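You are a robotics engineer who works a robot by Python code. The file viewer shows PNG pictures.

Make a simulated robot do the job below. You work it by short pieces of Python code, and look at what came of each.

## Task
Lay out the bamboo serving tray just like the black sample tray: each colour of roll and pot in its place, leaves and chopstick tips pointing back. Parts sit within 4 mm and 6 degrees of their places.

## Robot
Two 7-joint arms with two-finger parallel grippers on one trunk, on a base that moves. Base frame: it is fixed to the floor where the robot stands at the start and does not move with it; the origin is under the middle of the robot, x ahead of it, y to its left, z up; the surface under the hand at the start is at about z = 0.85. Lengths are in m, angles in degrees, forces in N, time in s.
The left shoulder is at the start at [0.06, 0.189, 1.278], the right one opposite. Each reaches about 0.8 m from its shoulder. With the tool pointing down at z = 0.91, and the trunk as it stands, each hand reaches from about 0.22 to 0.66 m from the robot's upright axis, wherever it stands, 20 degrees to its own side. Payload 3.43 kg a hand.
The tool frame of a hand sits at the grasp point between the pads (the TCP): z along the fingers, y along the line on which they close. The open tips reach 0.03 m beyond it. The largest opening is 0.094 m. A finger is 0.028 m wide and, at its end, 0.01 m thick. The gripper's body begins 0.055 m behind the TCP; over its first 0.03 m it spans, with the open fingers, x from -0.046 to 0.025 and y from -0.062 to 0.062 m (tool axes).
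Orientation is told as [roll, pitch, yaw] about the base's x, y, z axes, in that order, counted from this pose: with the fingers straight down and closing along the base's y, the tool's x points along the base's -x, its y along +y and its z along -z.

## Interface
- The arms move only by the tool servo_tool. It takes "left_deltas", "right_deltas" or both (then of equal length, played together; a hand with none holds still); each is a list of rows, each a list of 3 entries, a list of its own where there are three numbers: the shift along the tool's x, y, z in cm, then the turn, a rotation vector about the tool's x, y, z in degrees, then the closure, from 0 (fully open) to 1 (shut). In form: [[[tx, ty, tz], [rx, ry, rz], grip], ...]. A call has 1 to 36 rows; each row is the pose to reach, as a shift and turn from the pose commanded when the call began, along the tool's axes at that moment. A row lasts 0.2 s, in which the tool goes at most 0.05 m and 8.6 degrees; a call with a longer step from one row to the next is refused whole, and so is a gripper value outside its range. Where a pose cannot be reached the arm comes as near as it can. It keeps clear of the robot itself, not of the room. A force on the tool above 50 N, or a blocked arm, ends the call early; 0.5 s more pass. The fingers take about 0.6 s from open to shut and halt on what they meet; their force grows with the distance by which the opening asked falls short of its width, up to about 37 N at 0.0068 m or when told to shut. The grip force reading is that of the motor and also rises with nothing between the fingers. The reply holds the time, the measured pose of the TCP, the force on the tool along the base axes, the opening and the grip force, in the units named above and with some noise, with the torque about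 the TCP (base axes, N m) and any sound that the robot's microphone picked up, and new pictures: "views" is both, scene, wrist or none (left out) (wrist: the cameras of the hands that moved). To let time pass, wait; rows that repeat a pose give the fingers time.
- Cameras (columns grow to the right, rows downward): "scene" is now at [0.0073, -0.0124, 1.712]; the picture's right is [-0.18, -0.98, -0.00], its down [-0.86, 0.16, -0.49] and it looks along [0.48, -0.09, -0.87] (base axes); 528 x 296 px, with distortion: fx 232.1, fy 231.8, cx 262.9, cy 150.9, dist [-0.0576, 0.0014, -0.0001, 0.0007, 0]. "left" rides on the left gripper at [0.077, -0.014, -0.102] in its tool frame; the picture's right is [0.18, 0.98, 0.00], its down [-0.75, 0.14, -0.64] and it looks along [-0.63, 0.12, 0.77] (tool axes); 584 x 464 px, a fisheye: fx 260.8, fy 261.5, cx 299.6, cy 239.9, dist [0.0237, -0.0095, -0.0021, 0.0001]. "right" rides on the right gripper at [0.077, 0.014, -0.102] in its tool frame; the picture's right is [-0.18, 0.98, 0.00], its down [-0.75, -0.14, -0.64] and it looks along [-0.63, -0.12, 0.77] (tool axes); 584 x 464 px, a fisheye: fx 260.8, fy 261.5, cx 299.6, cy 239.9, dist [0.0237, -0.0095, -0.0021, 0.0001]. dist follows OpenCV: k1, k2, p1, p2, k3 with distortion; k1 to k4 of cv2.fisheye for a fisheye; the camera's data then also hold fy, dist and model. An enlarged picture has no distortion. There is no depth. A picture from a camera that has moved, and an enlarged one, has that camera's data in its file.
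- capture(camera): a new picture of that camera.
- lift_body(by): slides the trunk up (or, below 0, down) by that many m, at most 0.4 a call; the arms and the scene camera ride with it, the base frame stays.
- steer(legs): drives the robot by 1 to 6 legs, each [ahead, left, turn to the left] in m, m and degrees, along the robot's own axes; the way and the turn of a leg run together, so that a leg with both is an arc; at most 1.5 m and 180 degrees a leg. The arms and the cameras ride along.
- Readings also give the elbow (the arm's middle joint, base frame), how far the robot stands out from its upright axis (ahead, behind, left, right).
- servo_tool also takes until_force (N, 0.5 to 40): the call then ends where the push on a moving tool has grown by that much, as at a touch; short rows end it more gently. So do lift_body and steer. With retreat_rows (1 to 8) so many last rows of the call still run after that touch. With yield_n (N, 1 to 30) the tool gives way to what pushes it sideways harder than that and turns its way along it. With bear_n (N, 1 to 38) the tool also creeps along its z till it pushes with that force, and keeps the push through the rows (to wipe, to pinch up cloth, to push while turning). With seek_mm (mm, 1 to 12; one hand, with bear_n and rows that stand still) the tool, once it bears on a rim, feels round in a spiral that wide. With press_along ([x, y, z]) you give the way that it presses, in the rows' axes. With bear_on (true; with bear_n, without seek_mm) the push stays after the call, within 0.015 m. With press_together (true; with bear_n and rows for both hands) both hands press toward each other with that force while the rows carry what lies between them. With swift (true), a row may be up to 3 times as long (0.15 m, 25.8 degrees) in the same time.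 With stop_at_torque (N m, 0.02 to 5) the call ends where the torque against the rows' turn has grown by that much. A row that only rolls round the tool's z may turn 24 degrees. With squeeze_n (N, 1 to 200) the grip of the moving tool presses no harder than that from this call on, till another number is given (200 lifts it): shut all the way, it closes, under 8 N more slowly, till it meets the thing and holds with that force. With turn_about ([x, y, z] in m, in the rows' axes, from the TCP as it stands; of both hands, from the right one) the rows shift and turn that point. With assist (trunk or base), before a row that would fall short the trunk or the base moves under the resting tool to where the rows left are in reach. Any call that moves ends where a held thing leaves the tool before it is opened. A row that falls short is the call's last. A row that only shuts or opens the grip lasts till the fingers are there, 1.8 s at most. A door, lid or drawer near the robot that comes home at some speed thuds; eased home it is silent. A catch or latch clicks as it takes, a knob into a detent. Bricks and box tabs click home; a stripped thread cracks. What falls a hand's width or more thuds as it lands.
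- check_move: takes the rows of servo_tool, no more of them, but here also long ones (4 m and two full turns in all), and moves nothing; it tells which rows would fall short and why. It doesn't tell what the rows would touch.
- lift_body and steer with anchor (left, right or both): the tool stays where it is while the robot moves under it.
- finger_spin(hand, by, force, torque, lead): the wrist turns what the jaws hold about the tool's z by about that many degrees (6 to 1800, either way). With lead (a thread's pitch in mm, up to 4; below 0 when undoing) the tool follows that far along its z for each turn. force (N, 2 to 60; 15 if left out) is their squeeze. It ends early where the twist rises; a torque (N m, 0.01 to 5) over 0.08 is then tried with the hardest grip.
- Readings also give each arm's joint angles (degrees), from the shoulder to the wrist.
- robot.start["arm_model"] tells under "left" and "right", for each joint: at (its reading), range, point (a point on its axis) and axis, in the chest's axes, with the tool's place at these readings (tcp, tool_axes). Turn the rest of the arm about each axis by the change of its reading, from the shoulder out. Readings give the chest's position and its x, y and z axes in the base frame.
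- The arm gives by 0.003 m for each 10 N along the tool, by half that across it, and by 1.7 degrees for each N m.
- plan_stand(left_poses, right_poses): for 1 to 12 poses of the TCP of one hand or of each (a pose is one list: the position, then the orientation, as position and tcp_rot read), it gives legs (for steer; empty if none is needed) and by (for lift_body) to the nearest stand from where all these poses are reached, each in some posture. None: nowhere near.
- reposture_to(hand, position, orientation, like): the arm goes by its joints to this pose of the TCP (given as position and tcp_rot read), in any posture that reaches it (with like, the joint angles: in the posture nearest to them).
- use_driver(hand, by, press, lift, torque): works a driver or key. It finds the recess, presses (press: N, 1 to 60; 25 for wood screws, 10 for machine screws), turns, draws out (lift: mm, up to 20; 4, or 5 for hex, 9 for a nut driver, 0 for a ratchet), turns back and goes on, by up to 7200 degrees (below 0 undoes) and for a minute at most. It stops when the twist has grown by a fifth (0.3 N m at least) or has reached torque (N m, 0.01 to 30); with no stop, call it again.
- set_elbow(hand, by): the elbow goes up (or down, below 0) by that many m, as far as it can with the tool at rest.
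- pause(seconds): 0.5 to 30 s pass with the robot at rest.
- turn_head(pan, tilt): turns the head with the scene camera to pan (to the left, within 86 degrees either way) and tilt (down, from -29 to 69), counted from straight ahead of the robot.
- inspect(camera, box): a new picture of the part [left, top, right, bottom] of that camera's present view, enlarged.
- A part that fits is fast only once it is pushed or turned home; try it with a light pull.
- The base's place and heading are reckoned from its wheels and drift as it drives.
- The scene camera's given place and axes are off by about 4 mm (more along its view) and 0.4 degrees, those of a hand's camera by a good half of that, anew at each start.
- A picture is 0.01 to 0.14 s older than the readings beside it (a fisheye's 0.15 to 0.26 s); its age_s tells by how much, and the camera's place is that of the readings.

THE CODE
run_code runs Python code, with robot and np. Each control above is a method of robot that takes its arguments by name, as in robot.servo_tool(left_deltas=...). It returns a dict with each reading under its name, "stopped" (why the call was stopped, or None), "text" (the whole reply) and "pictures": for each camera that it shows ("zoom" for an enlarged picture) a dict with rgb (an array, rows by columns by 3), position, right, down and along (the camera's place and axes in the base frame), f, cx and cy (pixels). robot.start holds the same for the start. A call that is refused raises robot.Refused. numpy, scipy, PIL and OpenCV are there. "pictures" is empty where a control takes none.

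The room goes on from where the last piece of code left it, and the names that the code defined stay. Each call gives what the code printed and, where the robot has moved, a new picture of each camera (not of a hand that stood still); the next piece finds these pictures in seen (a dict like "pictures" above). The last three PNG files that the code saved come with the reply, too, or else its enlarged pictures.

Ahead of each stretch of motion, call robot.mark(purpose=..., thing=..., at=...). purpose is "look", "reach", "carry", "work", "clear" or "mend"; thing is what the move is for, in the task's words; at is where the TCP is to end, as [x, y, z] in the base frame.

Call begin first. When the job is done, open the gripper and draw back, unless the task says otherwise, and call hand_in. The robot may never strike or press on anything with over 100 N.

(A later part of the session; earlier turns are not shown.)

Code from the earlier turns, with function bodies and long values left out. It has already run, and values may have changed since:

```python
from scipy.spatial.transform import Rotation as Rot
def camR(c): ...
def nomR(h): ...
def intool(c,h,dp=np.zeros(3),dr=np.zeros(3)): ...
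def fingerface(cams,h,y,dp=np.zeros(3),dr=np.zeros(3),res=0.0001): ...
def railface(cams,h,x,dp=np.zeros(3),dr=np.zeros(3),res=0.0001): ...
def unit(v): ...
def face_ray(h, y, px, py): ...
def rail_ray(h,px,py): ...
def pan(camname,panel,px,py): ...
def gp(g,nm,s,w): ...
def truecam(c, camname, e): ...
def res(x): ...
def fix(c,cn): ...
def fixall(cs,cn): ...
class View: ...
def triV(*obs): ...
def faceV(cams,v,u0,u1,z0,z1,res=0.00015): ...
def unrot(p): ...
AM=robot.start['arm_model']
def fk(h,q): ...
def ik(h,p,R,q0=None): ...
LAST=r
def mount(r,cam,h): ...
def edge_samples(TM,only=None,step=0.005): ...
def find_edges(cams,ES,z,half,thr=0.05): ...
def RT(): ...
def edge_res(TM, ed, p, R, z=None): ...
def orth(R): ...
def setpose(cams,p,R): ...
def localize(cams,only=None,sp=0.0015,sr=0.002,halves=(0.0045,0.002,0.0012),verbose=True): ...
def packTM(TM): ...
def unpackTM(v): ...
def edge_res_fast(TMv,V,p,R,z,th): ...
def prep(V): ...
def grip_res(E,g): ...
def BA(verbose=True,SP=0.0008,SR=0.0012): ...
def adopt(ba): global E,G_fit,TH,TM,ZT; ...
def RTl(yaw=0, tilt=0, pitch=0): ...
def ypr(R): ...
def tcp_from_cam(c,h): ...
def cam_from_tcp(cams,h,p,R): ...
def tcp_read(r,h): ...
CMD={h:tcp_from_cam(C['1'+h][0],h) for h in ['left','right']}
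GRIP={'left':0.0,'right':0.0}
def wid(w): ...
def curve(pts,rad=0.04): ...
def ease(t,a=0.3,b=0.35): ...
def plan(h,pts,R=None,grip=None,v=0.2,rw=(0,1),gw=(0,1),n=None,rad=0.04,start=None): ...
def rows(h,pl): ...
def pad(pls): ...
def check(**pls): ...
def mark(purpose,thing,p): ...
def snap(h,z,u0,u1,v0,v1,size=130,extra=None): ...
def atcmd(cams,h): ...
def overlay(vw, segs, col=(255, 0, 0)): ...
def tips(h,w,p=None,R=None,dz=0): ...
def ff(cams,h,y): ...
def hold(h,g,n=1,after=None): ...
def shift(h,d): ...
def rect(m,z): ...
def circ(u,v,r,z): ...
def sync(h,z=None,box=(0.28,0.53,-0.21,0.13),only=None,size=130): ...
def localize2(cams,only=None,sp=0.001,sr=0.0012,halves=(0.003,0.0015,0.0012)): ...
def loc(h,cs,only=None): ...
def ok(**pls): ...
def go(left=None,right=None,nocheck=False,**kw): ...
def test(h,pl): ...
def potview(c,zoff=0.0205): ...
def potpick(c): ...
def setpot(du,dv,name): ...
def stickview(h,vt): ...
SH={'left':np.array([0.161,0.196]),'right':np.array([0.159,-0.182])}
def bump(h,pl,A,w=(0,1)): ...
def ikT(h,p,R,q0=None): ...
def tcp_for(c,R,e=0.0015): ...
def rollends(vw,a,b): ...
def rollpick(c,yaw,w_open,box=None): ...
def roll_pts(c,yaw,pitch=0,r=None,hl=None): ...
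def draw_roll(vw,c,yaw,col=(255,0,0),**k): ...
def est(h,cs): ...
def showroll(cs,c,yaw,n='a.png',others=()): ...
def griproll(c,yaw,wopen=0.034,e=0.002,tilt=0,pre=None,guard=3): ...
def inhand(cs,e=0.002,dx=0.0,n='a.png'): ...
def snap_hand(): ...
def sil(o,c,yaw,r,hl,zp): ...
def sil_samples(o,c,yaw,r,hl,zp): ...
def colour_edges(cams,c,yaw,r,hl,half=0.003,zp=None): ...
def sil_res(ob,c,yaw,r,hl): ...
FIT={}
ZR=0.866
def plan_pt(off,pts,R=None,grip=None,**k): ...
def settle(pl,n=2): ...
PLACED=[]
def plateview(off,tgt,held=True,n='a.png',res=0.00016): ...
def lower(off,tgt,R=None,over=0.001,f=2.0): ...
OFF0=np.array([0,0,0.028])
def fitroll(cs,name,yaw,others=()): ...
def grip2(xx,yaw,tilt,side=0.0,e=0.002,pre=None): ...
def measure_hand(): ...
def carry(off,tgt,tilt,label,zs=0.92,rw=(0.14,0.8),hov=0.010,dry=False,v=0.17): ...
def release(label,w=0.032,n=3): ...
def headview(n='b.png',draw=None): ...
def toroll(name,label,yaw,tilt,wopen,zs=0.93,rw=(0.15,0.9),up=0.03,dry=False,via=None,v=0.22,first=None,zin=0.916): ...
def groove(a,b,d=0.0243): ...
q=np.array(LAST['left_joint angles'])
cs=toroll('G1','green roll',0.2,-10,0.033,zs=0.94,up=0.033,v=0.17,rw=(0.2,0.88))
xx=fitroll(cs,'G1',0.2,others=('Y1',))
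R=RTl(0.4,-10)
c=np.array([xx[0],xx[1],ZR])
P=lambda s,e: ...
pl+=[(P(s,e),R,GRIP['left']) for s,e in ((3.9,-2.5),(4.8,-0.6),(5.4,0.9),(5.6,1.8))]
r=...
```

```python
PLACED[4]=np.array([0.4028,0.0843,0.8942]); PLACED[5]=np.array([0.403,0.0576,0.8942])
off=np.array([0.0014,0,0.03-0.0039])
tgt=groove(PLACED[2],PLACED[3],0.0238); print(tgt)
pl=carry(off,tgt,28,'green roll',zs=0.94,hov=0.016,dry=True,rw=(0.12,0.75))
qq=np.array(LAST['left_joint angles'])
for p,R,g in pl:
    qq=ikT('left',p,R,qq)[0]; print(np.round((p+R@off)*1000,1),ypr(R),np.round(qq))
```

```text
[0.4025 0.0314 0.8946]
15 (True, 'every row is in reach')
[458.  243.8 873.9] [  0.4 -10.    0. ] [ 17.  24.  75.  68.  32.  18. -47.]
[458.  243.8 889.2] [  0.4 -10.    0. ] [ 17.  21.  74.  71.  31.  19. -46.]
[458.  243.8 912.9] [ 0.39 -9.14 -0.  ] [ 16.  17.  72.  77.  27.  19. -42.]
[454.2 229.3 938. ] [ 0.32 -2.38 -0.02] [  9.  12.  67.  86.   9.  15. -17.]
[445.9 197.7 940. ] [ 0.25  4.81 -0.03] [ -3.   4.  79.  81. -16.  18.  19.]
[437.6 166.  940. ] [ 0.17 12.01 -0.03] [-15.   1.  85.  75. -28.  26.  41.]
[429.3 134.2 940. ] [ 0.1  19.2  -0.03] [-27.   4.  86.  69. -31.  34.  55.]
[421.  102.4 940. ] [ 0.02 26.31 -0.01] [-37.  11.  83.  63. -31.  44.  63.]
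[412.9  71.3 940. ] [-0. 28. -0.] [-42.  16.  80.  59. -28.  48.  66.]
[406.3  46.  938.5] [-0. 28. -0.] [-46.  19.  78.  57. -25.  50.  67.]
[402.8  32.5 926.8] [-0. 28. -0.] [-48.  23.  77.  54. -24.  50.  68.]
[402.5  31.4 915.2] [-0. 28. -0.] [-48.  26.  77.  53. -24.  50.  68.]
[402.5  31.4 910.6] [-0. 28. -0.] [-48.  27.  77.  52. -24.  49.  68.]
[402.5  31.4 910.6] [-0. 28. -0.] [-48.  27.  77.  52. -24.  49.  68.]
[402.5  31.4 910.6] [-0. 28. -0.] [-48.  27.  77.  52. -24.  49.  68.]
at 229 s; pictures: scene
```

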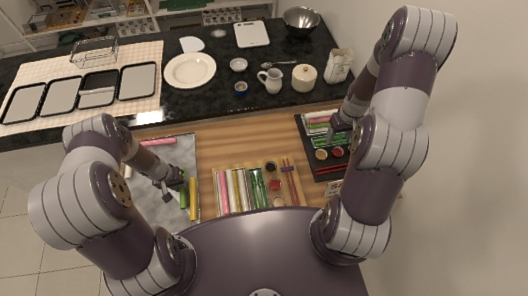

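```python
r=carry(off,tgt,28,'green roll',zs=0.94,hov=0.016,rw=(0.12,0.75),v=0.15)
cur,c=plateview(off,tgt)
```

```text
t 232.3 left at [408.5  16.3 929.8] err [ 4.6 -2.8 -3.8] ypr [ 0.22 28.3   0.34] F [0.4, 0.1, -0.6] w 0.0251 gf 7.5 chest z 1.2683
["left joints allow a turn about the tool's z of: [250.0, -100.0]"]
[-47.7, 31.1, 66.4, 60.6, -25.3, 46.6, 69.9]
loc n 163 med|e| 0.10 dp [ 0.3  2.  -0.8] dr [-0.02 -0.04 -0.02] | left true tcp [405.1  17.2 931.1] [ 0.21 28.22  0.33] true-cmd [ 1.2 -1.9 -2.5]
est [405.1  16.6 932. ] [ 0.22 28.27  0.36] est-cmd [ 1.2 -2.6 -1.6] spread [ 0.7  0.4 -0.8]
held centre [403.5  29.6 908.1] to go [ -1.    1.8 -13.6]
at 232 s; pictures: scene, left, a.png
```

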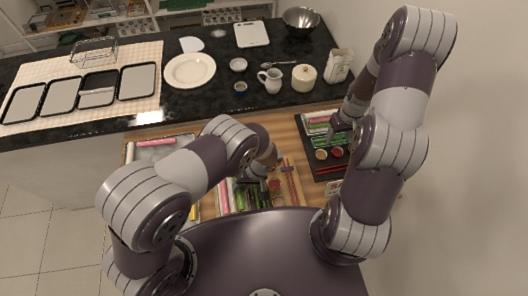

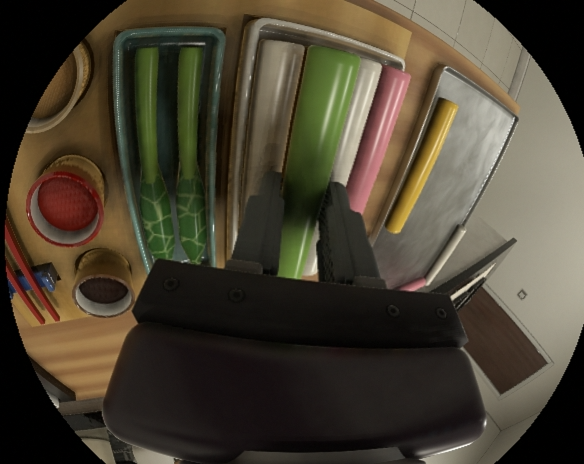

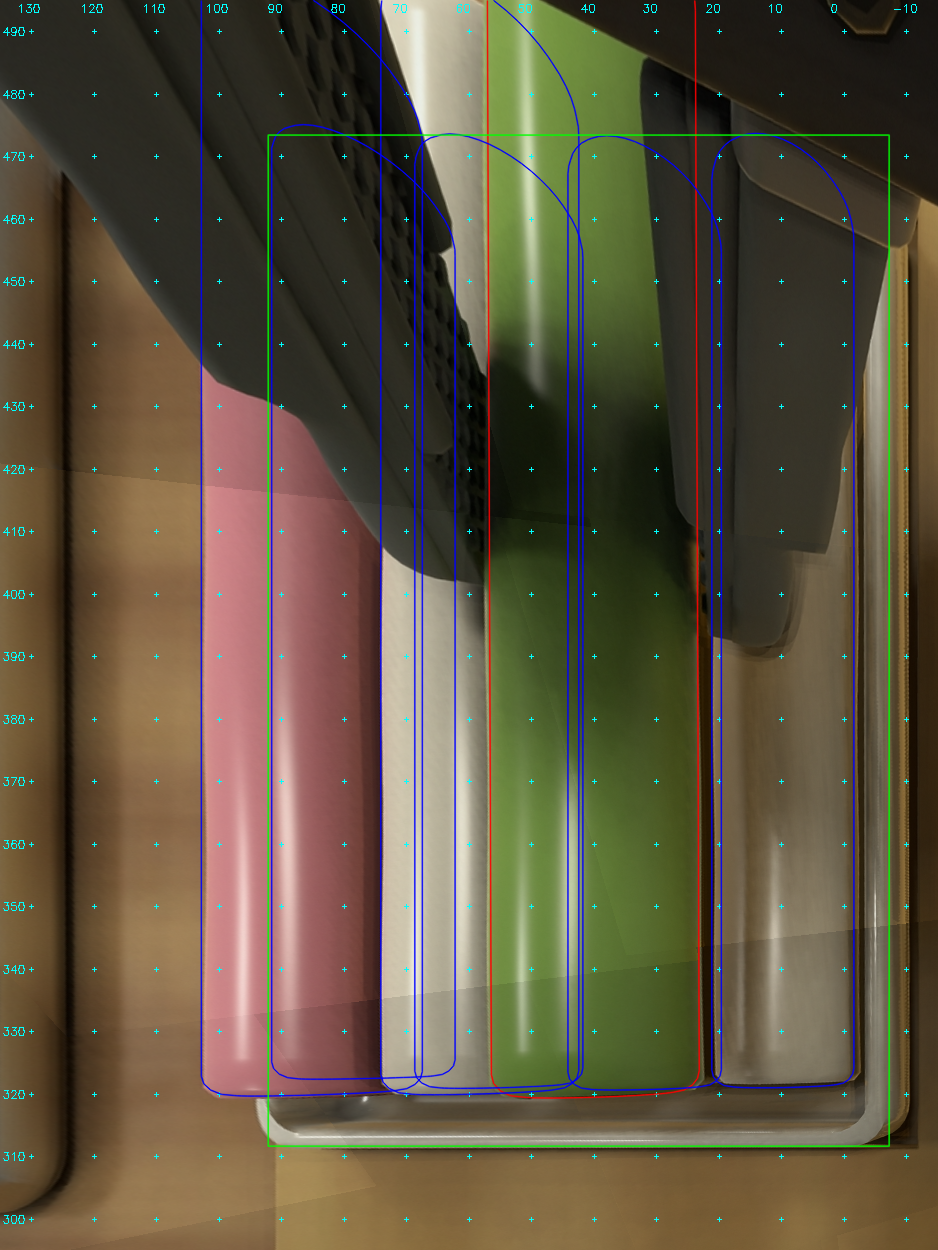

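```python
r=lower(off,tgt+[0,0,0.0058],RTl(0,28),over=0.0,f=1.5)
cur,c=plateview(off,tgt)
```

```text
t 233.8 left at [408.   19.9 922.9] err [ 4.1  0.8 -0.5] ypr [-0.16 27.7  -0.11] F [1.1, 0.2, -0.7] w 0.0251 gf 7.2 chest z 1.2683
["left joints allow a turn about the tool's z of: [250.0, -100.0]"]
roll centre z about 0.901655067826382
loc n 176 med|e| 0.16 dp [-1.2  2.1  0.3] dr [ 0.01 -0.01  0.  ] | left true tcp [404.2  19.8 925.2] [-0.11 27.63 -0.13] true-cmd [0.3 0.6 1.8]
est [405.1  19.5 925.1] [-0.14 27.66 -0.11] est-cmd [1.2 0.4 1.7] spread [-0.4  1.5 -0.8]
held centre [402.9  31.9 902.1] to go [-0.4 -0.5 -7.6]
at 234 s; pictures: scene, left, a.png
```

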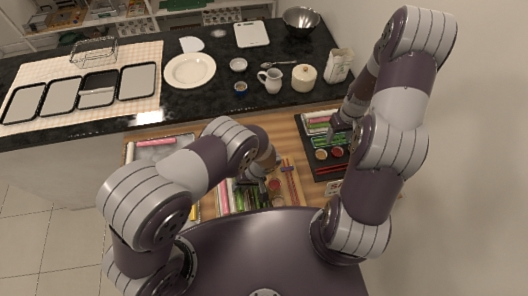

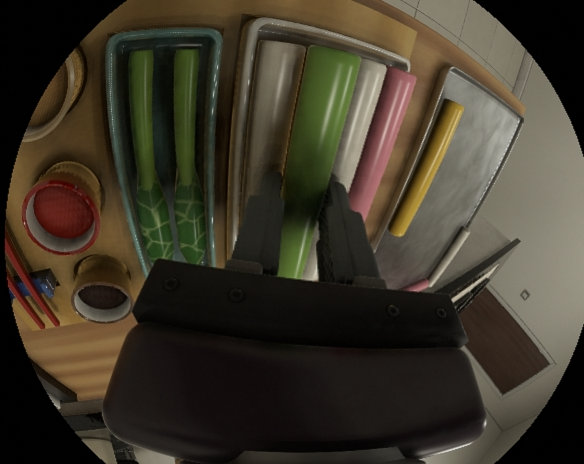

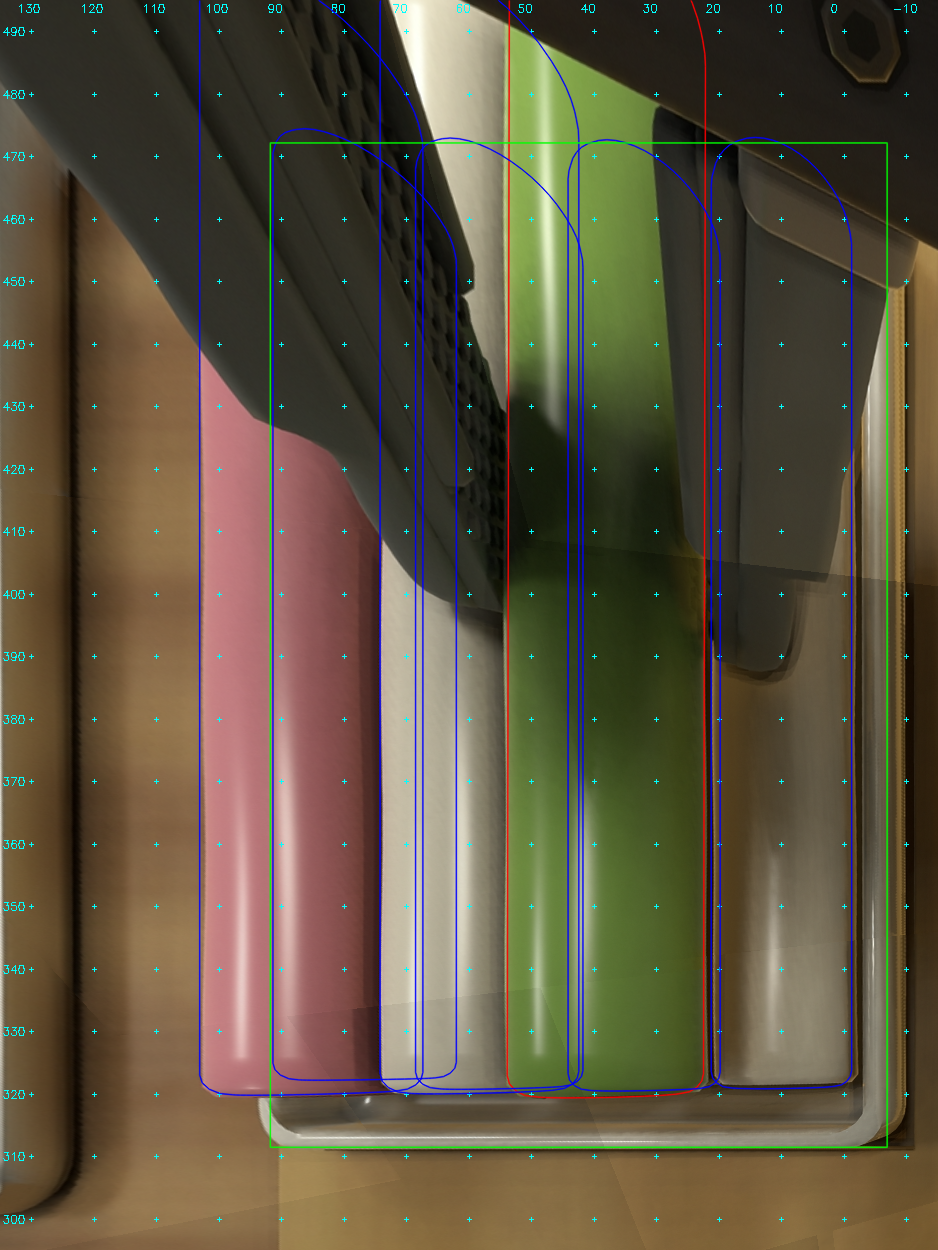

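```python
p,R=CMD['left']; mark('clear','green roll',p-R[:,2]*0.03)
r=go(left=[(p-[0,0,0.0008],R,wid(0.033))]*3); print(r.get('left_mean force'))
cur,c=plateview(off,tgt,held=False)
```

```text
t 234.8 left at [406.3  20.1 923.1] err [ 2.2  0.4 -1.3] ypr [-0.21 27.7  -0.  ] F [-0.3, -0.3, 1.8] w 0.0331 gf 0.0 chest z 1.2684
["left joints allow a turn about the tool's z of: [250.0, -100.0]"]
[-0.16, 0.06, 1.6]
loc n 159 med|e| 0.18 dp [-0.4  1.6  0.2] dr [-0.02 -0.02  0.03] | left true tcp [403.6  20.  923.6] [-0.12 27.71 -0.14] true-cmd [-0.6  0.2 -0.9]
est [403.6  20.  924.4] [-0.19 27.71 -0.06] est-cmd [-0.6  0.2 -0.1] spread [-0.8  1.1  1. ]
at 235 s; pictures: scene, left, a.png
```

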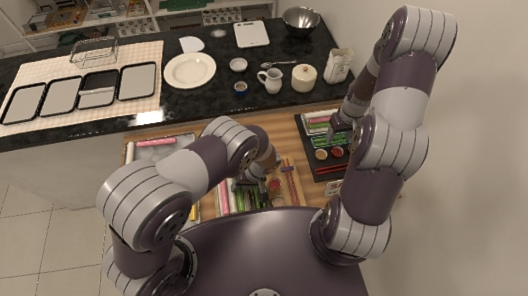

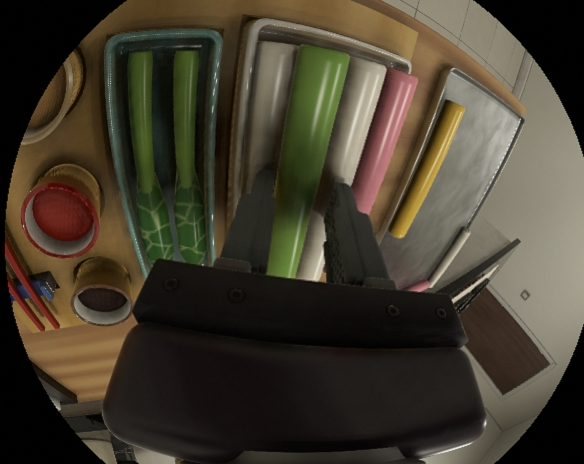

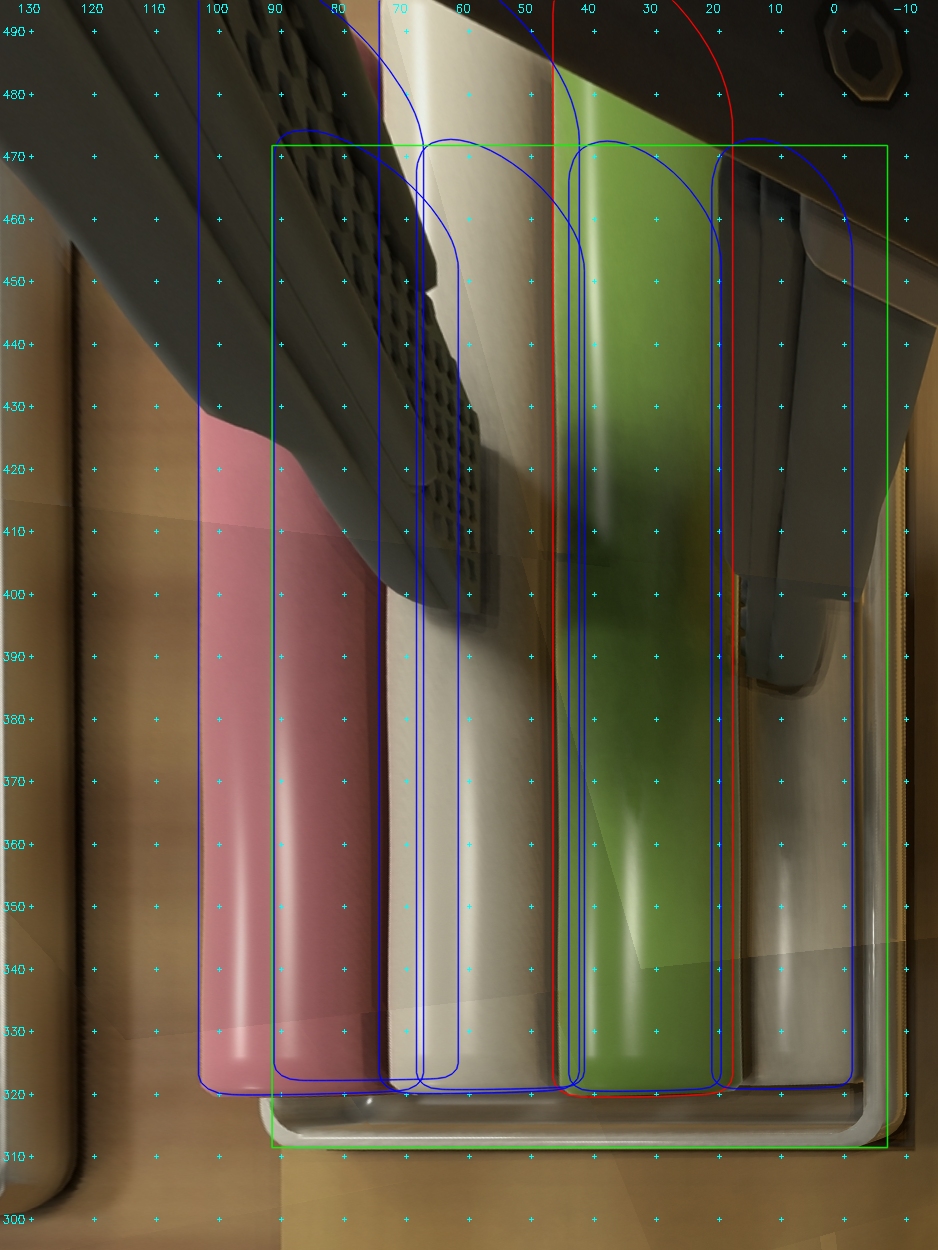

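```python
PLACED[5]=np.array([0.403,0.0567,0.8940]); PLACED.append(np.array([0.403,0.0306,0.8945]))
pl=toroll('Y1','yellow roll',0.0,-7,0.033,zs=0.942,dry=True,up=0.033,v=0.16,rw=(0.2,0.9),via=[np.array([0.407,0.12,0.94])])
qq=np.array(LAST['left_joint angles'])
for p,R,g in pl:
    qq=ikT('left',p,R,qq)[0]; print(np.round((p+R@OFF0)*1000,1),ypr(R),np.round(qq))
```

```text
13 (True, 'every row is in reach')
[403.6  29.8 904.9] [-0.12 27.71 -0.14] [-48.  31.  67.  61. -26.  45.  71.]
[403.7  25.1 920. ] [-0.12 27.71 -0.14] [-49.  29.  67.  62. -25.  47.  70.]
[404.2  42.7 935.4] [-0.12 27.67 -0.14] [-47.  23.  68.  66. -26.  46.  69.]
[405.2  72.2 940.7] [-0.11 22.56 -0.12] [-41.  15.  72.  74. -28.  38.  66.]
[406.3 102.2 940.5] [-0.09 15.75 -0.1 ] [-32.   7.  75.  82. -30.  27.  61.]
[407.2 131.8 936.4] [-0.06  8.94 -0.07] [-22.   5.  75.  89. -30.  17.  51.]
[407.8 160.9 928.9] [-0.04  2.13 -0.04] [-10.  13.  64. 100. -30.   4.  40.]
[408.3 187.8 921.5] [-0.01 -4.68 -0.01] [  3.  27.  46. 111. -45.  -7.  42.]
[408.7 204.6 910.7] [-0. -7. -0.] [  9.  32.  43. 112. -51.  -9.  41.]
[408.7 206.5 898.6] [-0. -7. -0.] [ 10.  33.  46. 108. -49.  -9.  40.]
[408.7 205.9 893.8] [-0. -7. -0.] [  9.  33.  48. 107. -49.  -9.  39.]
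[408.7 205.9 893.8] [-0. -7. -0.] [  9.  33.  48. 107. -49.  -9.  39.]
[408.7 205.9 893.8] [-0. -7. -0.] [  9.  33.  48. 107. -49.  -9.  39.]
at 235 s; pictures: scene
```

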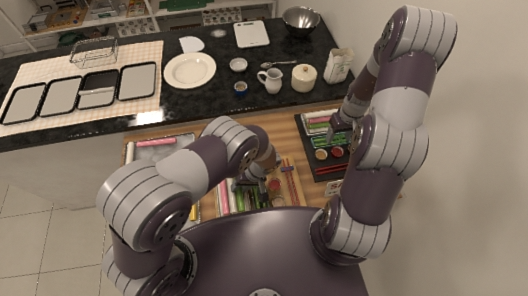

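```python
print(SH)
pl0=toroll('Y1','yellow roll',0.0,-8,0.033,zs=0.942,dry=True,up=0.033,v=0.14,rw=(0.2,0.85),via=[np.array([0.407,0.12,0.942])])
def lean(pl,A,w,off):
    out=[]; n=len(pl)
    for i,(p,R,g) in enumerate(pl):
        t=np.clip(((i+1)/n-w[0])/(w[1]-w[0]),0,1); R2=Rot.from_euler('y',-A*np.sin(np.pi*t),degrees=True).as_matrix()@R
        out.append((p+R@off-R2@off,R2,g))
    return out
for A in (6,9):
    pl=lean(pl0,A,(0.2,0.85),OFF0); print(A,ok(left=pl))
    qq=np.array(LAST['left_joint angles'])
    for p,R,g in pl:
        qq=ikT('left',p,R,qq)[0]; print(np.round((p+R@OFF0)*1000,1),ypr(R),np.round(qq))
```

```text
{'left': array([0.161, 0.196]), 'right': array([ 0.159, -0.182])}
14 (True, 'every row is in reach')
6 (True, 'every row is in reach')
[403.6  30.2 904.1] [-0.12 27.71 -0.14] [-48.  31.  67.  61. -26.  45.  71.]
[403.6  25.2 916.8] [-0.12 27.71 -0.14] [-49.  29.  67.  62. -25.  47.  70.]
[404.1  36.3 933.2] [ 0.1  27.71 -0.61] [-48.  25.  68.  65. -26.  47.  70.]
[404.8  62.7 939.9] [ 0.97 24.2  -2.78] [-44.  16.  73.  72. -30.  39.  72.]
[405.8  90.2 942. ] [ 1.18 17.07 -4.43] [-37.   5.  78.  80. -36.  28.  71.]
[406.8 117.8 940.5] [ 0.87  9.96 -5.52] [-28.  -3.  83.  86. -41.  17.  68.]
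[407.5 144.8 934.8] [ 0.26  2.88 -6.01] [-15.  -4.  83.  92. -46.   6.  61.]
[408.  171.4 927.1] [-0.45 -4.19 -5.88] [ -1.   4.  76.  98. -55.  -5.  57.]
[408.4 194.1 919.8] [-0.71 -7.97 -5.1 ] [  8.  12.  68. 100. -63. -10.  55.]
[408.7 206.5 908.4] [-0.51 -7.98 -3.7 ] [ 11.  17.  66.  99. -66.  -9.  55.]
[408.7 207.  897.8] [-0.26 -8.   -1.85] [ 11.  23.  62.  99. -68.  -9.  57.]
[408.7 206.4 893.7] [-0. -8. -0.] [ 10.  28.  56. 101. -70.  -8.  59.]
[408.7 206.4 893.7] [-0. -8. -0.] [ 10.  28.  56. 101. -70.  -8.  59.]
[408.7 206.4 893.7] [-0. -8. -0.] [ 10.  28.  56. 101. -70.  -8.  59.]
9 (True, 'every row is in reach')
[403.6  30.2 904.1] [-0.12 27.71 -0.14] [-48.  31.  67.  61. -26.  45.  71.]
[403.6  25.2 916.8] [-0.12 27.71 -0.14] [-49.  29.  67.  62. -25.  47.  70.]
[404.1  36.3 933.2] [ 0.21 27.71 -0.84] [-48.  24.  68.  65. -26.  46.  70.]
[404.8  62.7 939.9] [ 1.52 24.17 -4.1 ] [-45.  15.  74.  72. -32.  39.  74.]
[405.8  90.2 942. ] [ 1.81 17.02 -6.59] [-38.   3.  81.  80. -39.  28.  76.]
[406.8 117.8 940.5] [ 1.34  9.91 -8.24] [-29.  -7.  88.  85. -47.  17.  75.]
[407.5 144.8 934.8] [ 0.41  2.87 -9.  ] [-16. -12.  92.  89. -53.   7.  70.]
[408.  171.4 927.1] [-0.66 -4.16 -8.82] [ -2.  -7.  88.  92. -62.  -4.  64.]
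[408.4 194.1 919.8] [-1.06 -7.93 -7.65] [  9.   2.  80.  94. -70. -10.  62.]
[408.7 206.5 908.4] [-0.77 -7.96 -5.54] [ 11.  10.  75.  94. -73.  -9.  62.]
[408.7 207.  897.8] [-0.39 -7.99 -2.78] [ 11.  18.  69.  95. -76.  -9.  65.]
[408.7 206.4 893.7] [-0. -8.  0.] [ 10.  25.  59.  98. -79.  -8.  68.]
[408.7 206.4 893.7] [-0. -8.  0.] [ 10.  25.  59.  98. -79.  -8.  68.]
[408.7 206.4 893.7] [-0. -8.  0.] [ 10.  25.  59.  98. -79.  -8.  68.]
at 235 s; pictures: scene
```

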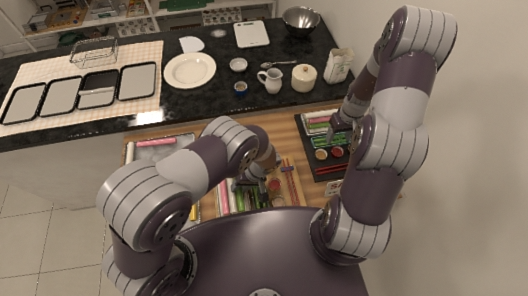

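```python
print(np.round(AM['left']['range']))
def roundtrip(tilt,pitch,tilt2,A=0):
    x_=FIT['Y1']; c=np.array([x_[3],x_[4],ZR]); R=RTl(0,tilt,pitch); p,Ra=CMD['left']; c0=p+Ra@OFF0
    a=c0-Ra[:,2]*0.033
    pl=plan('left',[a,np.array([0.405,0.07,0.942]),np.array([0.407,0.12,0.942]),np.r_[(c-R[:,2]*0.05)[:2],0.916],c-R[:,2]*0.028],R,GRIP['left'],start=(c0,Ra,GRIP['left']),v=0.15,rad=0.025,rw=(0.2,0.88))
    pl+=[(c-R[:,2]*0.014,R,0.6),(c,R,0.6)]
    pl+=plan('left',[np.r_[c[:2],0.945],(0.4025,0.0705,0.945),(0.4025,0.0705,0.915)],RTl(0,tilt2,pitch),0.6,start=(c,R,0.6),v=0.15,rad=0.028,rw=(0.15,0.8))
    pl=[(a_-b_@OFF0,b_,g) for a_,b_,g in pl]
    return pl
for tilt,pitch in ((-7,0),(-4,0),(-10,0),(-7,-5),(-7,5),(-5,5),(-5,8)):
    pl=roundtrip(tilt,pitch,10); print(tilt,pitch,len(pl),ok(left=pl))
    qq=np.array(LAST['left_joint angles']); o=[]
    for p,R,g in pl:
        qq=ikT('left',p,R,qq)[0]; o.append((int(qq[4]),int(qq[5])))
    print(o)
```

```text
[[-129.  129.]
 [ -18.  155.]
 [ -26.   95.]
 [   2.  147.]
 [-164.  164.]
 [-115.   55.]
 [-172.  172.]]
-7 0 25 (True, 'every row is in reach')
[(-25, 45), (-24, 46), (-25, 46), (-27, 40), (-29, 31), (-29, 21), (-26, 10), (7, 11), (24, 16), (26, 15), (28, 14), (29, 14), (33, 12), (37, 11), (37, 11), (35, 11), (31, 11), (24, 5), (-6, 10), (-17, 16), (-21, 21), (-20, 25), (-19, 24), (-20, 23), (-20, 23)]
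-4 0 24 (True, 'every row is in reach')
[(-25, 45), (-24, 46), (-26, 46), (-28, 37), (-29, 28), (-29, 18), (-28, 6), (-41, -4), (-43, -5), (-42, -5), (-42, -5), (-41, -6), (-39, -6), (-40, -6), (-41, -5), (-42, -4), (-40, 0), (-37, 4), (-36, 9), (-33, 14), (-30, 16), (-29, 16), (-30, 16), (-31, 15)]
-10 0 25 (True, 'every row is in reach')
[(-25, 45), (-24, 46), (-25, 46), (-27, 40), (-28, 30), (-28, 19), (-24, 7), (-41, -5), (-56, -11), (-56, -11), (-55, -11), (-54, -12), (-52, -12), (-50, -12), (-50, -12), (-52, -12), (-54, -10), (-49, -6), (-43, 0), (-41, 5), (-38, 12), (-34, 15), (-33, 15), (-34, 14), (-35, 14)]
-7 -5 25 (True, 'every row is in reach')
[(-25, 45), (-24, 46), (-25, 46), (-28, 40), (-31, 30), (-34, 20), (-37, 9), (-44, -1), (-53, -9), (-54, -9), (-53, -9), (-53, -9), (-51, -9), (-50, -9), (-51, -9), (-52, -9), (-53, -8), (-50, -3), (-46, 2), (-43, 9), (-40, 15), (-37, 18), (-36, 18), (-37, 18), (-38, 17)]
-7 5 25 (True, 'every row is in reach')
[(-25, 45), (-24, 46), (-25, 46), (-27, 41), (-26, 32), (-24, 23), (-15, 15), (6, 15), (18, 19), (18, 19), (19, 18), (19, 18), (21, 17), (22, 16), (22, 16), (21, 17), (17, 18), (6, 19), (-1, 20), (-8, 23), (-12, 27), (-12, 29), (-11, 29), (-11, 28), (-12, 28)]
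-5 5 24 (True, 'every row is in reach')
[(-25, 45), (-24, 46), (-26, 46), (-27, 38), (-26, 28), (-22, 20), (-7, 13), (12, 17), (14, 17), (15, 16), (16, 15), (17, 14), (18, 13), (18, 14), (17, 15), (13, 16), (2, 18), (-4, 19), (-10, 22), (-13, 26), (-12, 29), (-11, 28), (-12, 27), (-12, 27)]
-5 8 24 (True, 'every row is in reach')
[(-25, 45), (-24, 46), (-26, 46), (-26, 38), (-24, 29), (-18, 21), (-4, 17), (10, 20), (11, 20), (12, 19), (12, 19), (13, 17), (14, 16), (14, 17), (13, 18), (10, 19), (2, 21), (-3, 23), (-7, 25), (-10, 28), (-9, 31), (-8, 30), (-8, 29), (-8, 29)]
at 235 s; pictures: scene
```

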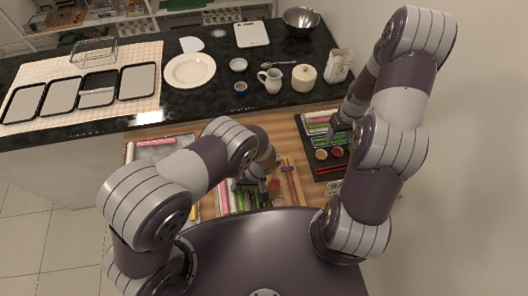

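```python
x_=FIT['Y1']; c=np.array([x_[3],x_[4],ZR]); R=RTl(0,-7); p,Ra=CMD['left']; c0=p+Ra@OFF0
pl=plan('left',[c0-Ra[:,2]*0.033,np.array([0.405,0.06,0.942]),np.array([0.407,0.125,0.942]),np.r_[(c-R[:,2]*0.05)[:2],0.918],c-R[:,2]*0.028],R,GRIP['left'],start=(c0,Ra,GRIP['left']),v=0.14,rad=0.025,rw=(0.2,0.88))
pl=[(a_-b_@OFF0,b_,g) for a_,b_,g in pl]; pl=settle(lean(pl,-5,(0.25,1.0),OFF0))
qq=np.array(LAST['left_joint angles']); o=[]
for p,R_,g in pl:
    qq=ikT('left',p,R_,qq)[0]; o.append((int(qq[4]),int(qq[5])))
print(o); assert min(a[1] for a in o)>5
mark('reach','yellow roll',tcp_for(c,R,0.002))
r=go(left=pl); print(r['left_joint angles'])
cs=snap('left',ZR,c[0]-0.105,c[0]+0.105,c[1]-0.055,c[1]+0.055); CMD['left']=est('left',cs)
xx=fitroll(cs,'Y1',0.0)
```

```text
[(-25, 45), (-24, 46), (-25, 46), (-25, 41), (-24, 33), (-20, 25), (-11, 18), (6, 16), (19, 19), (21, 17), (24, 16), (29, 14), (29, 14), (29, 14)]
t 238.5 left at [411.9 207.7 920.1] err [ 3.2 -1.6 -1.5] ypr [ 0.19 -7.    0.  ] F [0.4, 0.1, -0.6] w 0.0331 gf 0.1 chest z 1.2694
["left joints allow a turn about the tool's z of: [140.0, -330.0]"]
[8.9, 6.0, 86.2, 78.8, 34.9, 12.1, -42.7]
est [408.4 207.3 922.5] [ 0.19 -7.04 -0.03] est-cmd [-0.3 -2.   1. ] spread [ 0.8  1.7 -1.3]
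roll [410.3 202.5] yaw -1.3 z 867.3 vs earlier [1.6 0. ] med 0.22
at 239 s; pictures: scene, left, a.png
```

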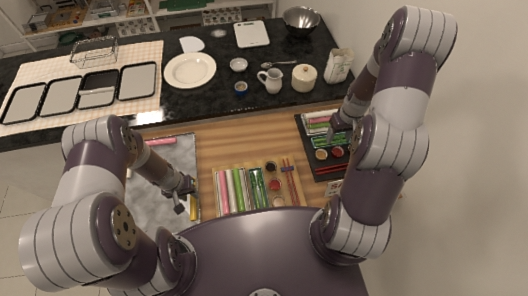

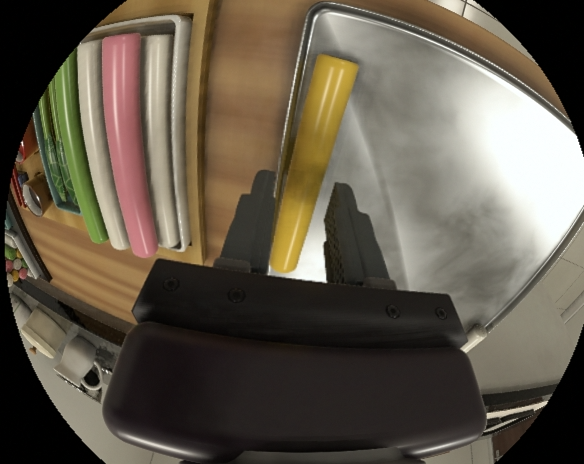

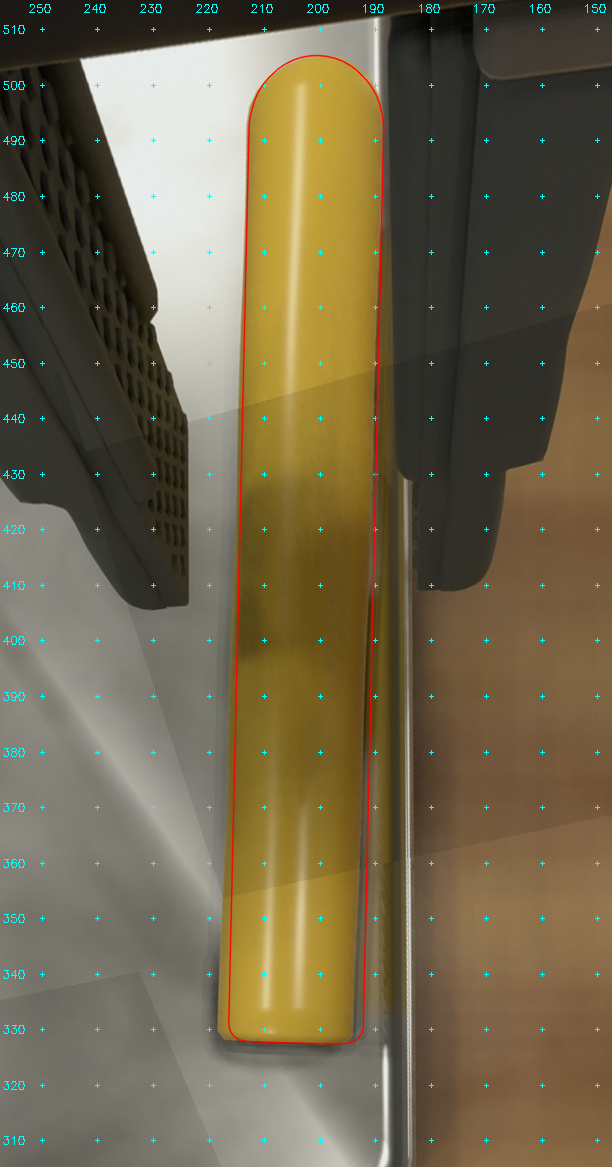

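```python
xx=np.array([0.4103,0.2033,-1.9,ZR])
off=grip2(xx,-1.6,-7,side=0.0005,e=0.0016); print(off)
cur=headview()
```

```text
t 240.4 left at [412.9 207.6 891.8] err [ 2.5  0.3 -2.3] ypr [-1.58 -6.9   0.3 ] F [0.4, -1.0, -0.4] w 0.0331 gf 0.0 chest z 1.2725
["left joints allow a turn about the tool's z of: [130.0, -340.0]"]
t 241.7 left at [412.6 207.  891.8] err [ 2.2 -0.2 -2.3] ypr [-1.59 -6.9   0.2 ] F [-0.9, 0.4, 0.0] w 0.0249 gf 8.7 chest z 1.2725
["left joints allow a turn about the tool's z of: [130.0, -340.0]"]
[0.16, 0.08, 0.33]
est [409.8 207.9 893.2] [-1.63 -6.88  0.17] est-cmd [-0.6  0.6 -1. ] spread [-0.5 -0.9  0.9]
e by readings 2.6 in hand: dx -0.9 dy -0.0 yaw -0.01 e 3.2
[0.0009 0.     0.0268]
loc n 249 med|e| mm 0.11 dpT [-2.7  3.4 -0.1] drT [-0.2  -0.04 -0.04]
at 242 s; pictures: scene, left, a.png, b.png
```

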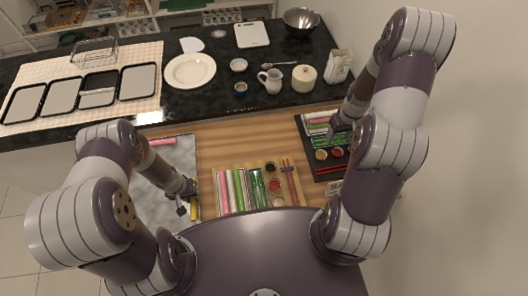

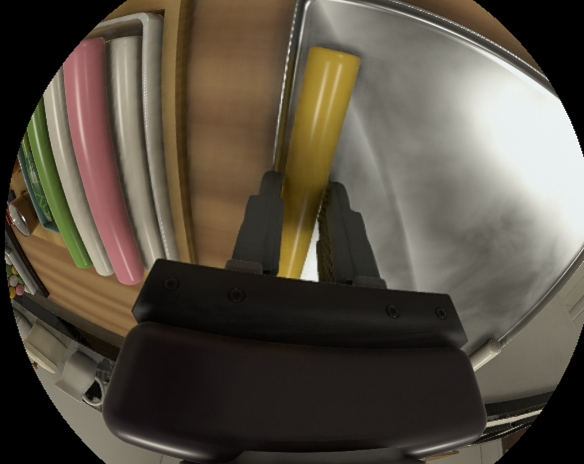

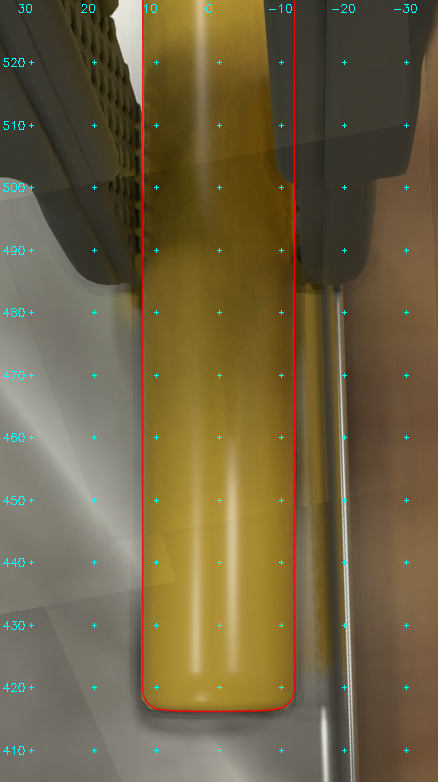

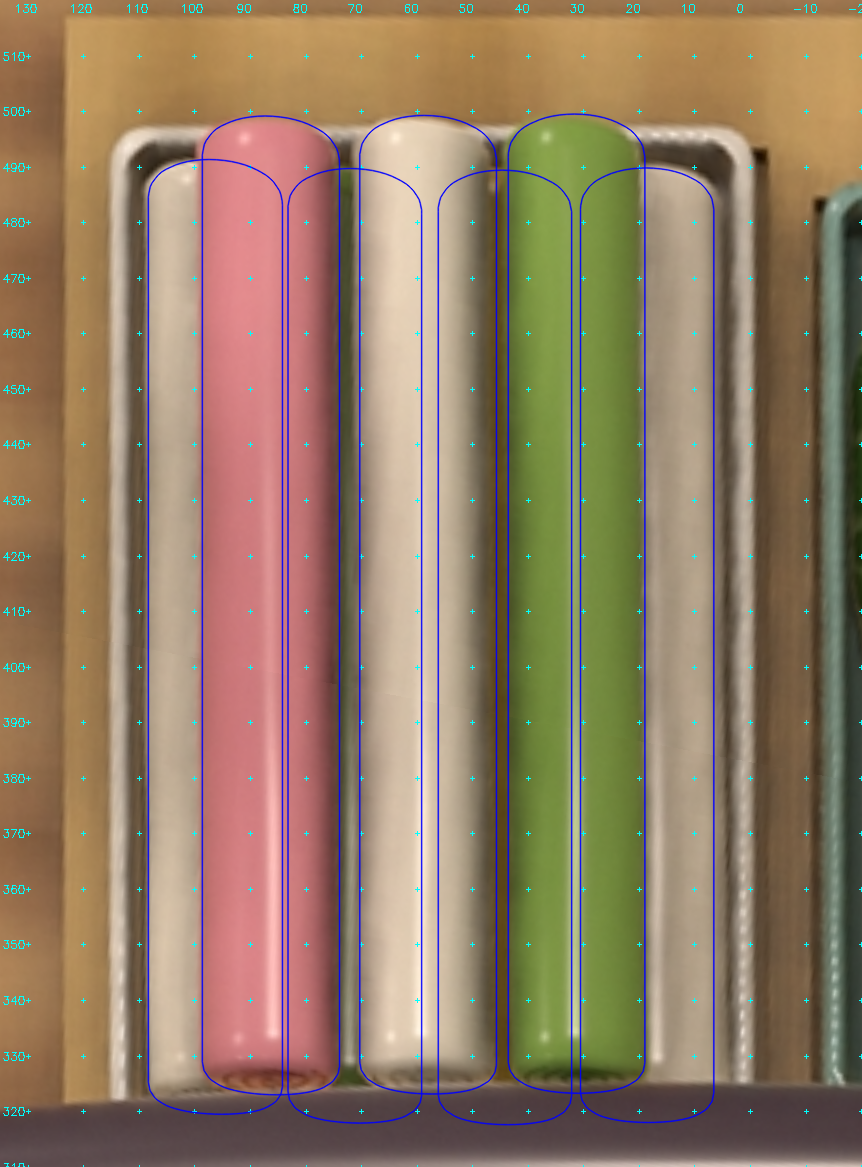

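```python
PLACED[4]=np.array([0.4028,0.0846,0.8942]); PLACED[5]=np.array([0.403,0.0569,0.8940])
off=np.array([0.0009,0,0.03-0.0029])
tgt=groove(PLACED[4],PLACED[5],0.0240); print(tgt)
p,R=CMD['left']; c0=p+R@off; Rt=RTl(0,10)
pl=plan_pt(off,[np.r_[c0[:2],0.95],(tgt[0],tgt[1],0.95),tgt+[0,0,0.011]],Rt,v=0.13,rad=0.028,rw=(0.15,0.8))
pl=settle(lean(pl,-4,(0.1,0.9),off))
qq=np.array(LAST['left_joint angles']); o=[]
for p,R_,g in pl:
    qq=ikT('left',p,R_,qq)[0]; o.append((int(qq[4]),int(qq[5]))); print(np.round((p+R_@off)*1000),ypr(R_),o[-1])
assert min(a[1] for a in o)>5
mark('carry','yellow roll',tgt-Rt@off)
r=go(left=pl); print(r['left_joint angles'])
cur,c=plateview(off,tgt)
```

```text
[0.4025 0.0706 0.9137]
[409. 204. 872.] [-1.6 -7.   0. ] (41, 10)
[409. 204. 884.] [-1.5  -7.02  0.85] (38, 10)
[409. 204. 901.] [-1.36 -7.05  1.98] (34, 11)
[409. 204. 924.] [-1.14 -4.84  2.95] (25, 10)
[409. 194. 945.] [-0.99 -1.7   3.65] (9, 9)
[408. 171. 950.] [-0.9   1.46  4.01] (-5, 11)
[406. 147. 950.] [-0.83  4.61  4.02] (-13, 15)
[405. 123. 950.] [-0.7   7.77  3.66] (-18, 19)
[404.  99. 950.] [-0.51  9.98  2.96] (-19, 22)
[403.  80. 947.] [-0.35  9.99  2.  ] (-19, 22)
[403.  71. 937.] [-0.15 10.    0.85] (-21, 21)
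[402.  71. 928.] [-0. 10.  0.] (-24, 20)
[402.  71. 925.] [-0. 10.  0.] (-24, 20)
[402.  71. 925.] [-0. 10.  0.] (-24, 20)
[402.  71. 925.] [-0. 10.  0.] (-24, 20)
t 245.4 left at [406.1  67.6 949.3] err [ 2.7  1.7 -2.1] ypr [-0.11 10.3  -0.  ] F [0.3, 0.5, -0.4] w 0.0249 gf 8.3 chest z 1.2715
["left joints allow a turn about the tool's z of: [290.0, -120.0]"]
[-33.8, 20.2, 60.1, 90.9, -30.9, 16.8, 64.3]
loc n 265 med|e| 0.10 dp [-0.1  1.2  0.6] dr [ 0.05 -0.03 -0.04] | left true tcp [403.2  66.  951.1] [-0.08 10.33 -0.12] true-cmd [-0.2  0.1 -0.3]
est [403.1  66.9 951. ] [-0.08 10.29 -0.04] est-cmd [-0.3  1.  -0.4] spread [-0.2  2.   0.2]
held centre [402.3  70.9 924.4] to go [  0.2  -0.3 -10.7]
at 245 s; pictures: scene, left, a.png
```

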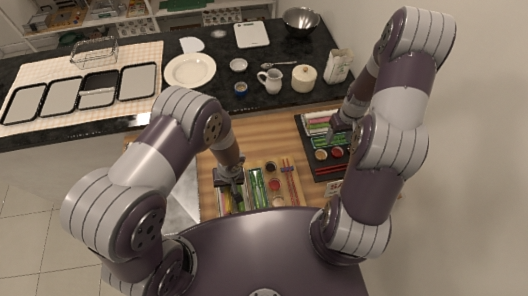

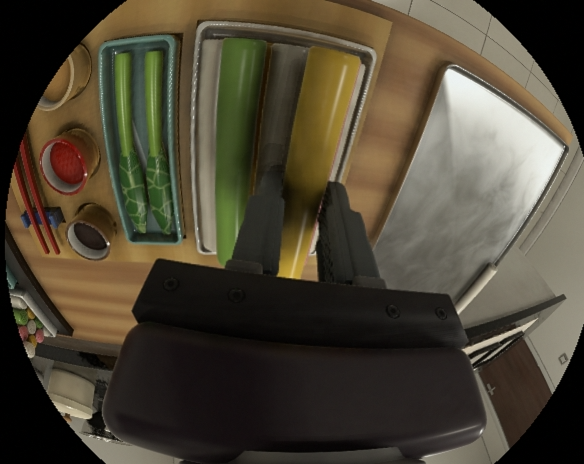

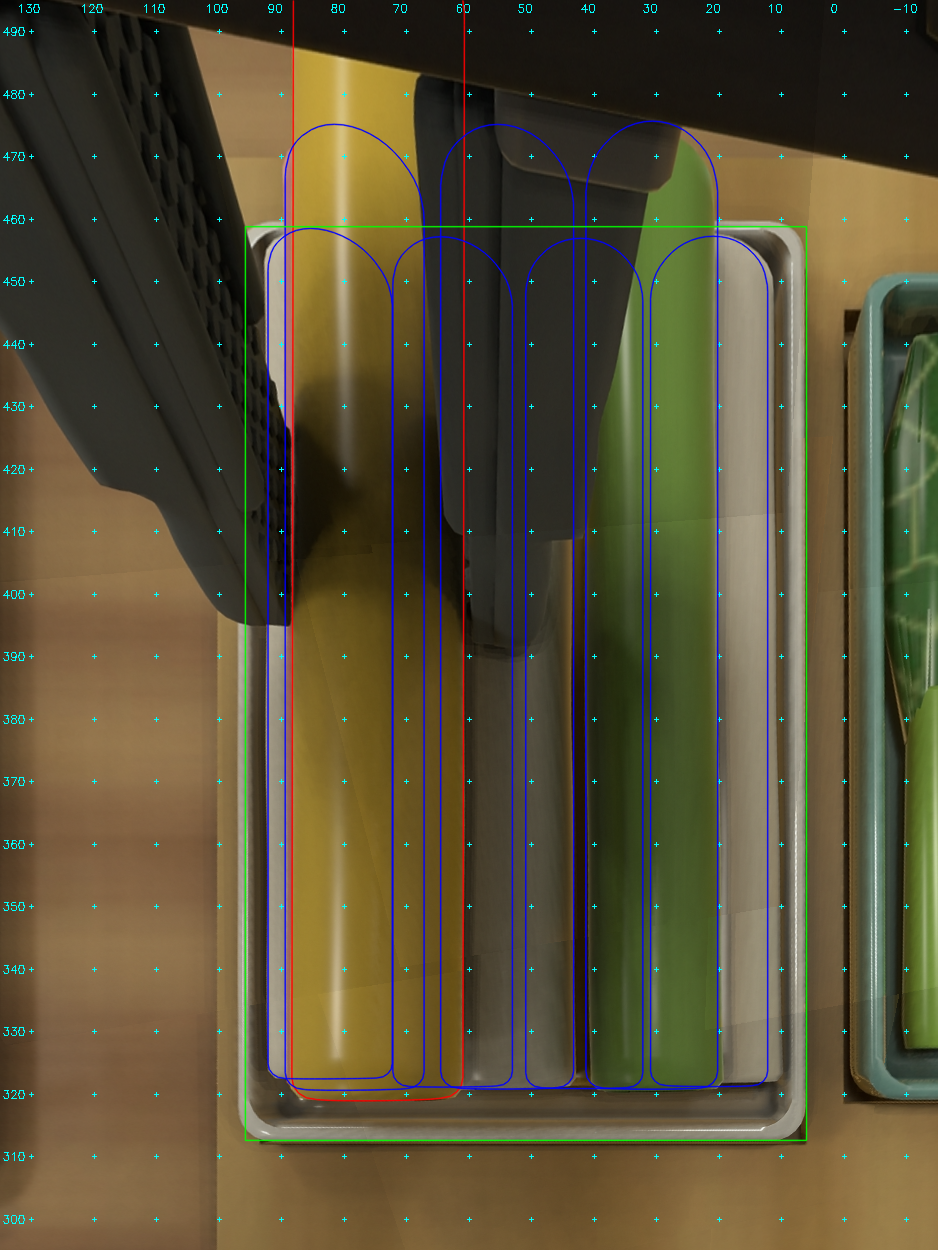

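```python
r=lower(off,tgt+[0,-0.0003,0.0003],RTl(0,10),over=0.0,f=1.2)
cur,c=plateview(off,tgt)
```

```text
t 247.5 left at [405.9  67.4 938.3] err [ 2.5  1.8 -2.4] ypr [-0.15  9.8   0.2 ] F [-0.6, -0.7, 0.6] w 0.0249 gf 8.5 chest z 1.2715
STOPPED stopped in row 6 (left hand): the force on the tool changed by as much as was asked; the commanded pose now lies on the row's line, as far along as the tool got
["left joints allow a turn about the tool's z of: [300.0, -120.0]", "stopped in row 6 (left hand): the force on the tool changed by as much as was asked; the commanded pose now lies on the row's line, as far along as the tool got"]
roll centre z about 0.9134117098933692
loc n 259 med|e| 0.07 dp [ 0.3  0.8 -0.4] dr [ 0.01 -0.02 -0.05] | left true tcp [403.1  66.7 939.6] [-0.07  9.88  0.05] true-cmd [-0.3  1.1 -0.5]
est [402.8  67.4 940.3] [-0.09  9.84  0.14] est-cmd [-0.6  1.8  0.2] spread [ 0.2  0.7 -0.4]
held centre [402.2  71.4 912.9] to go [ 0.3 -0.8  0.8]
at 247 s; pictures: scene, left, a.png
```

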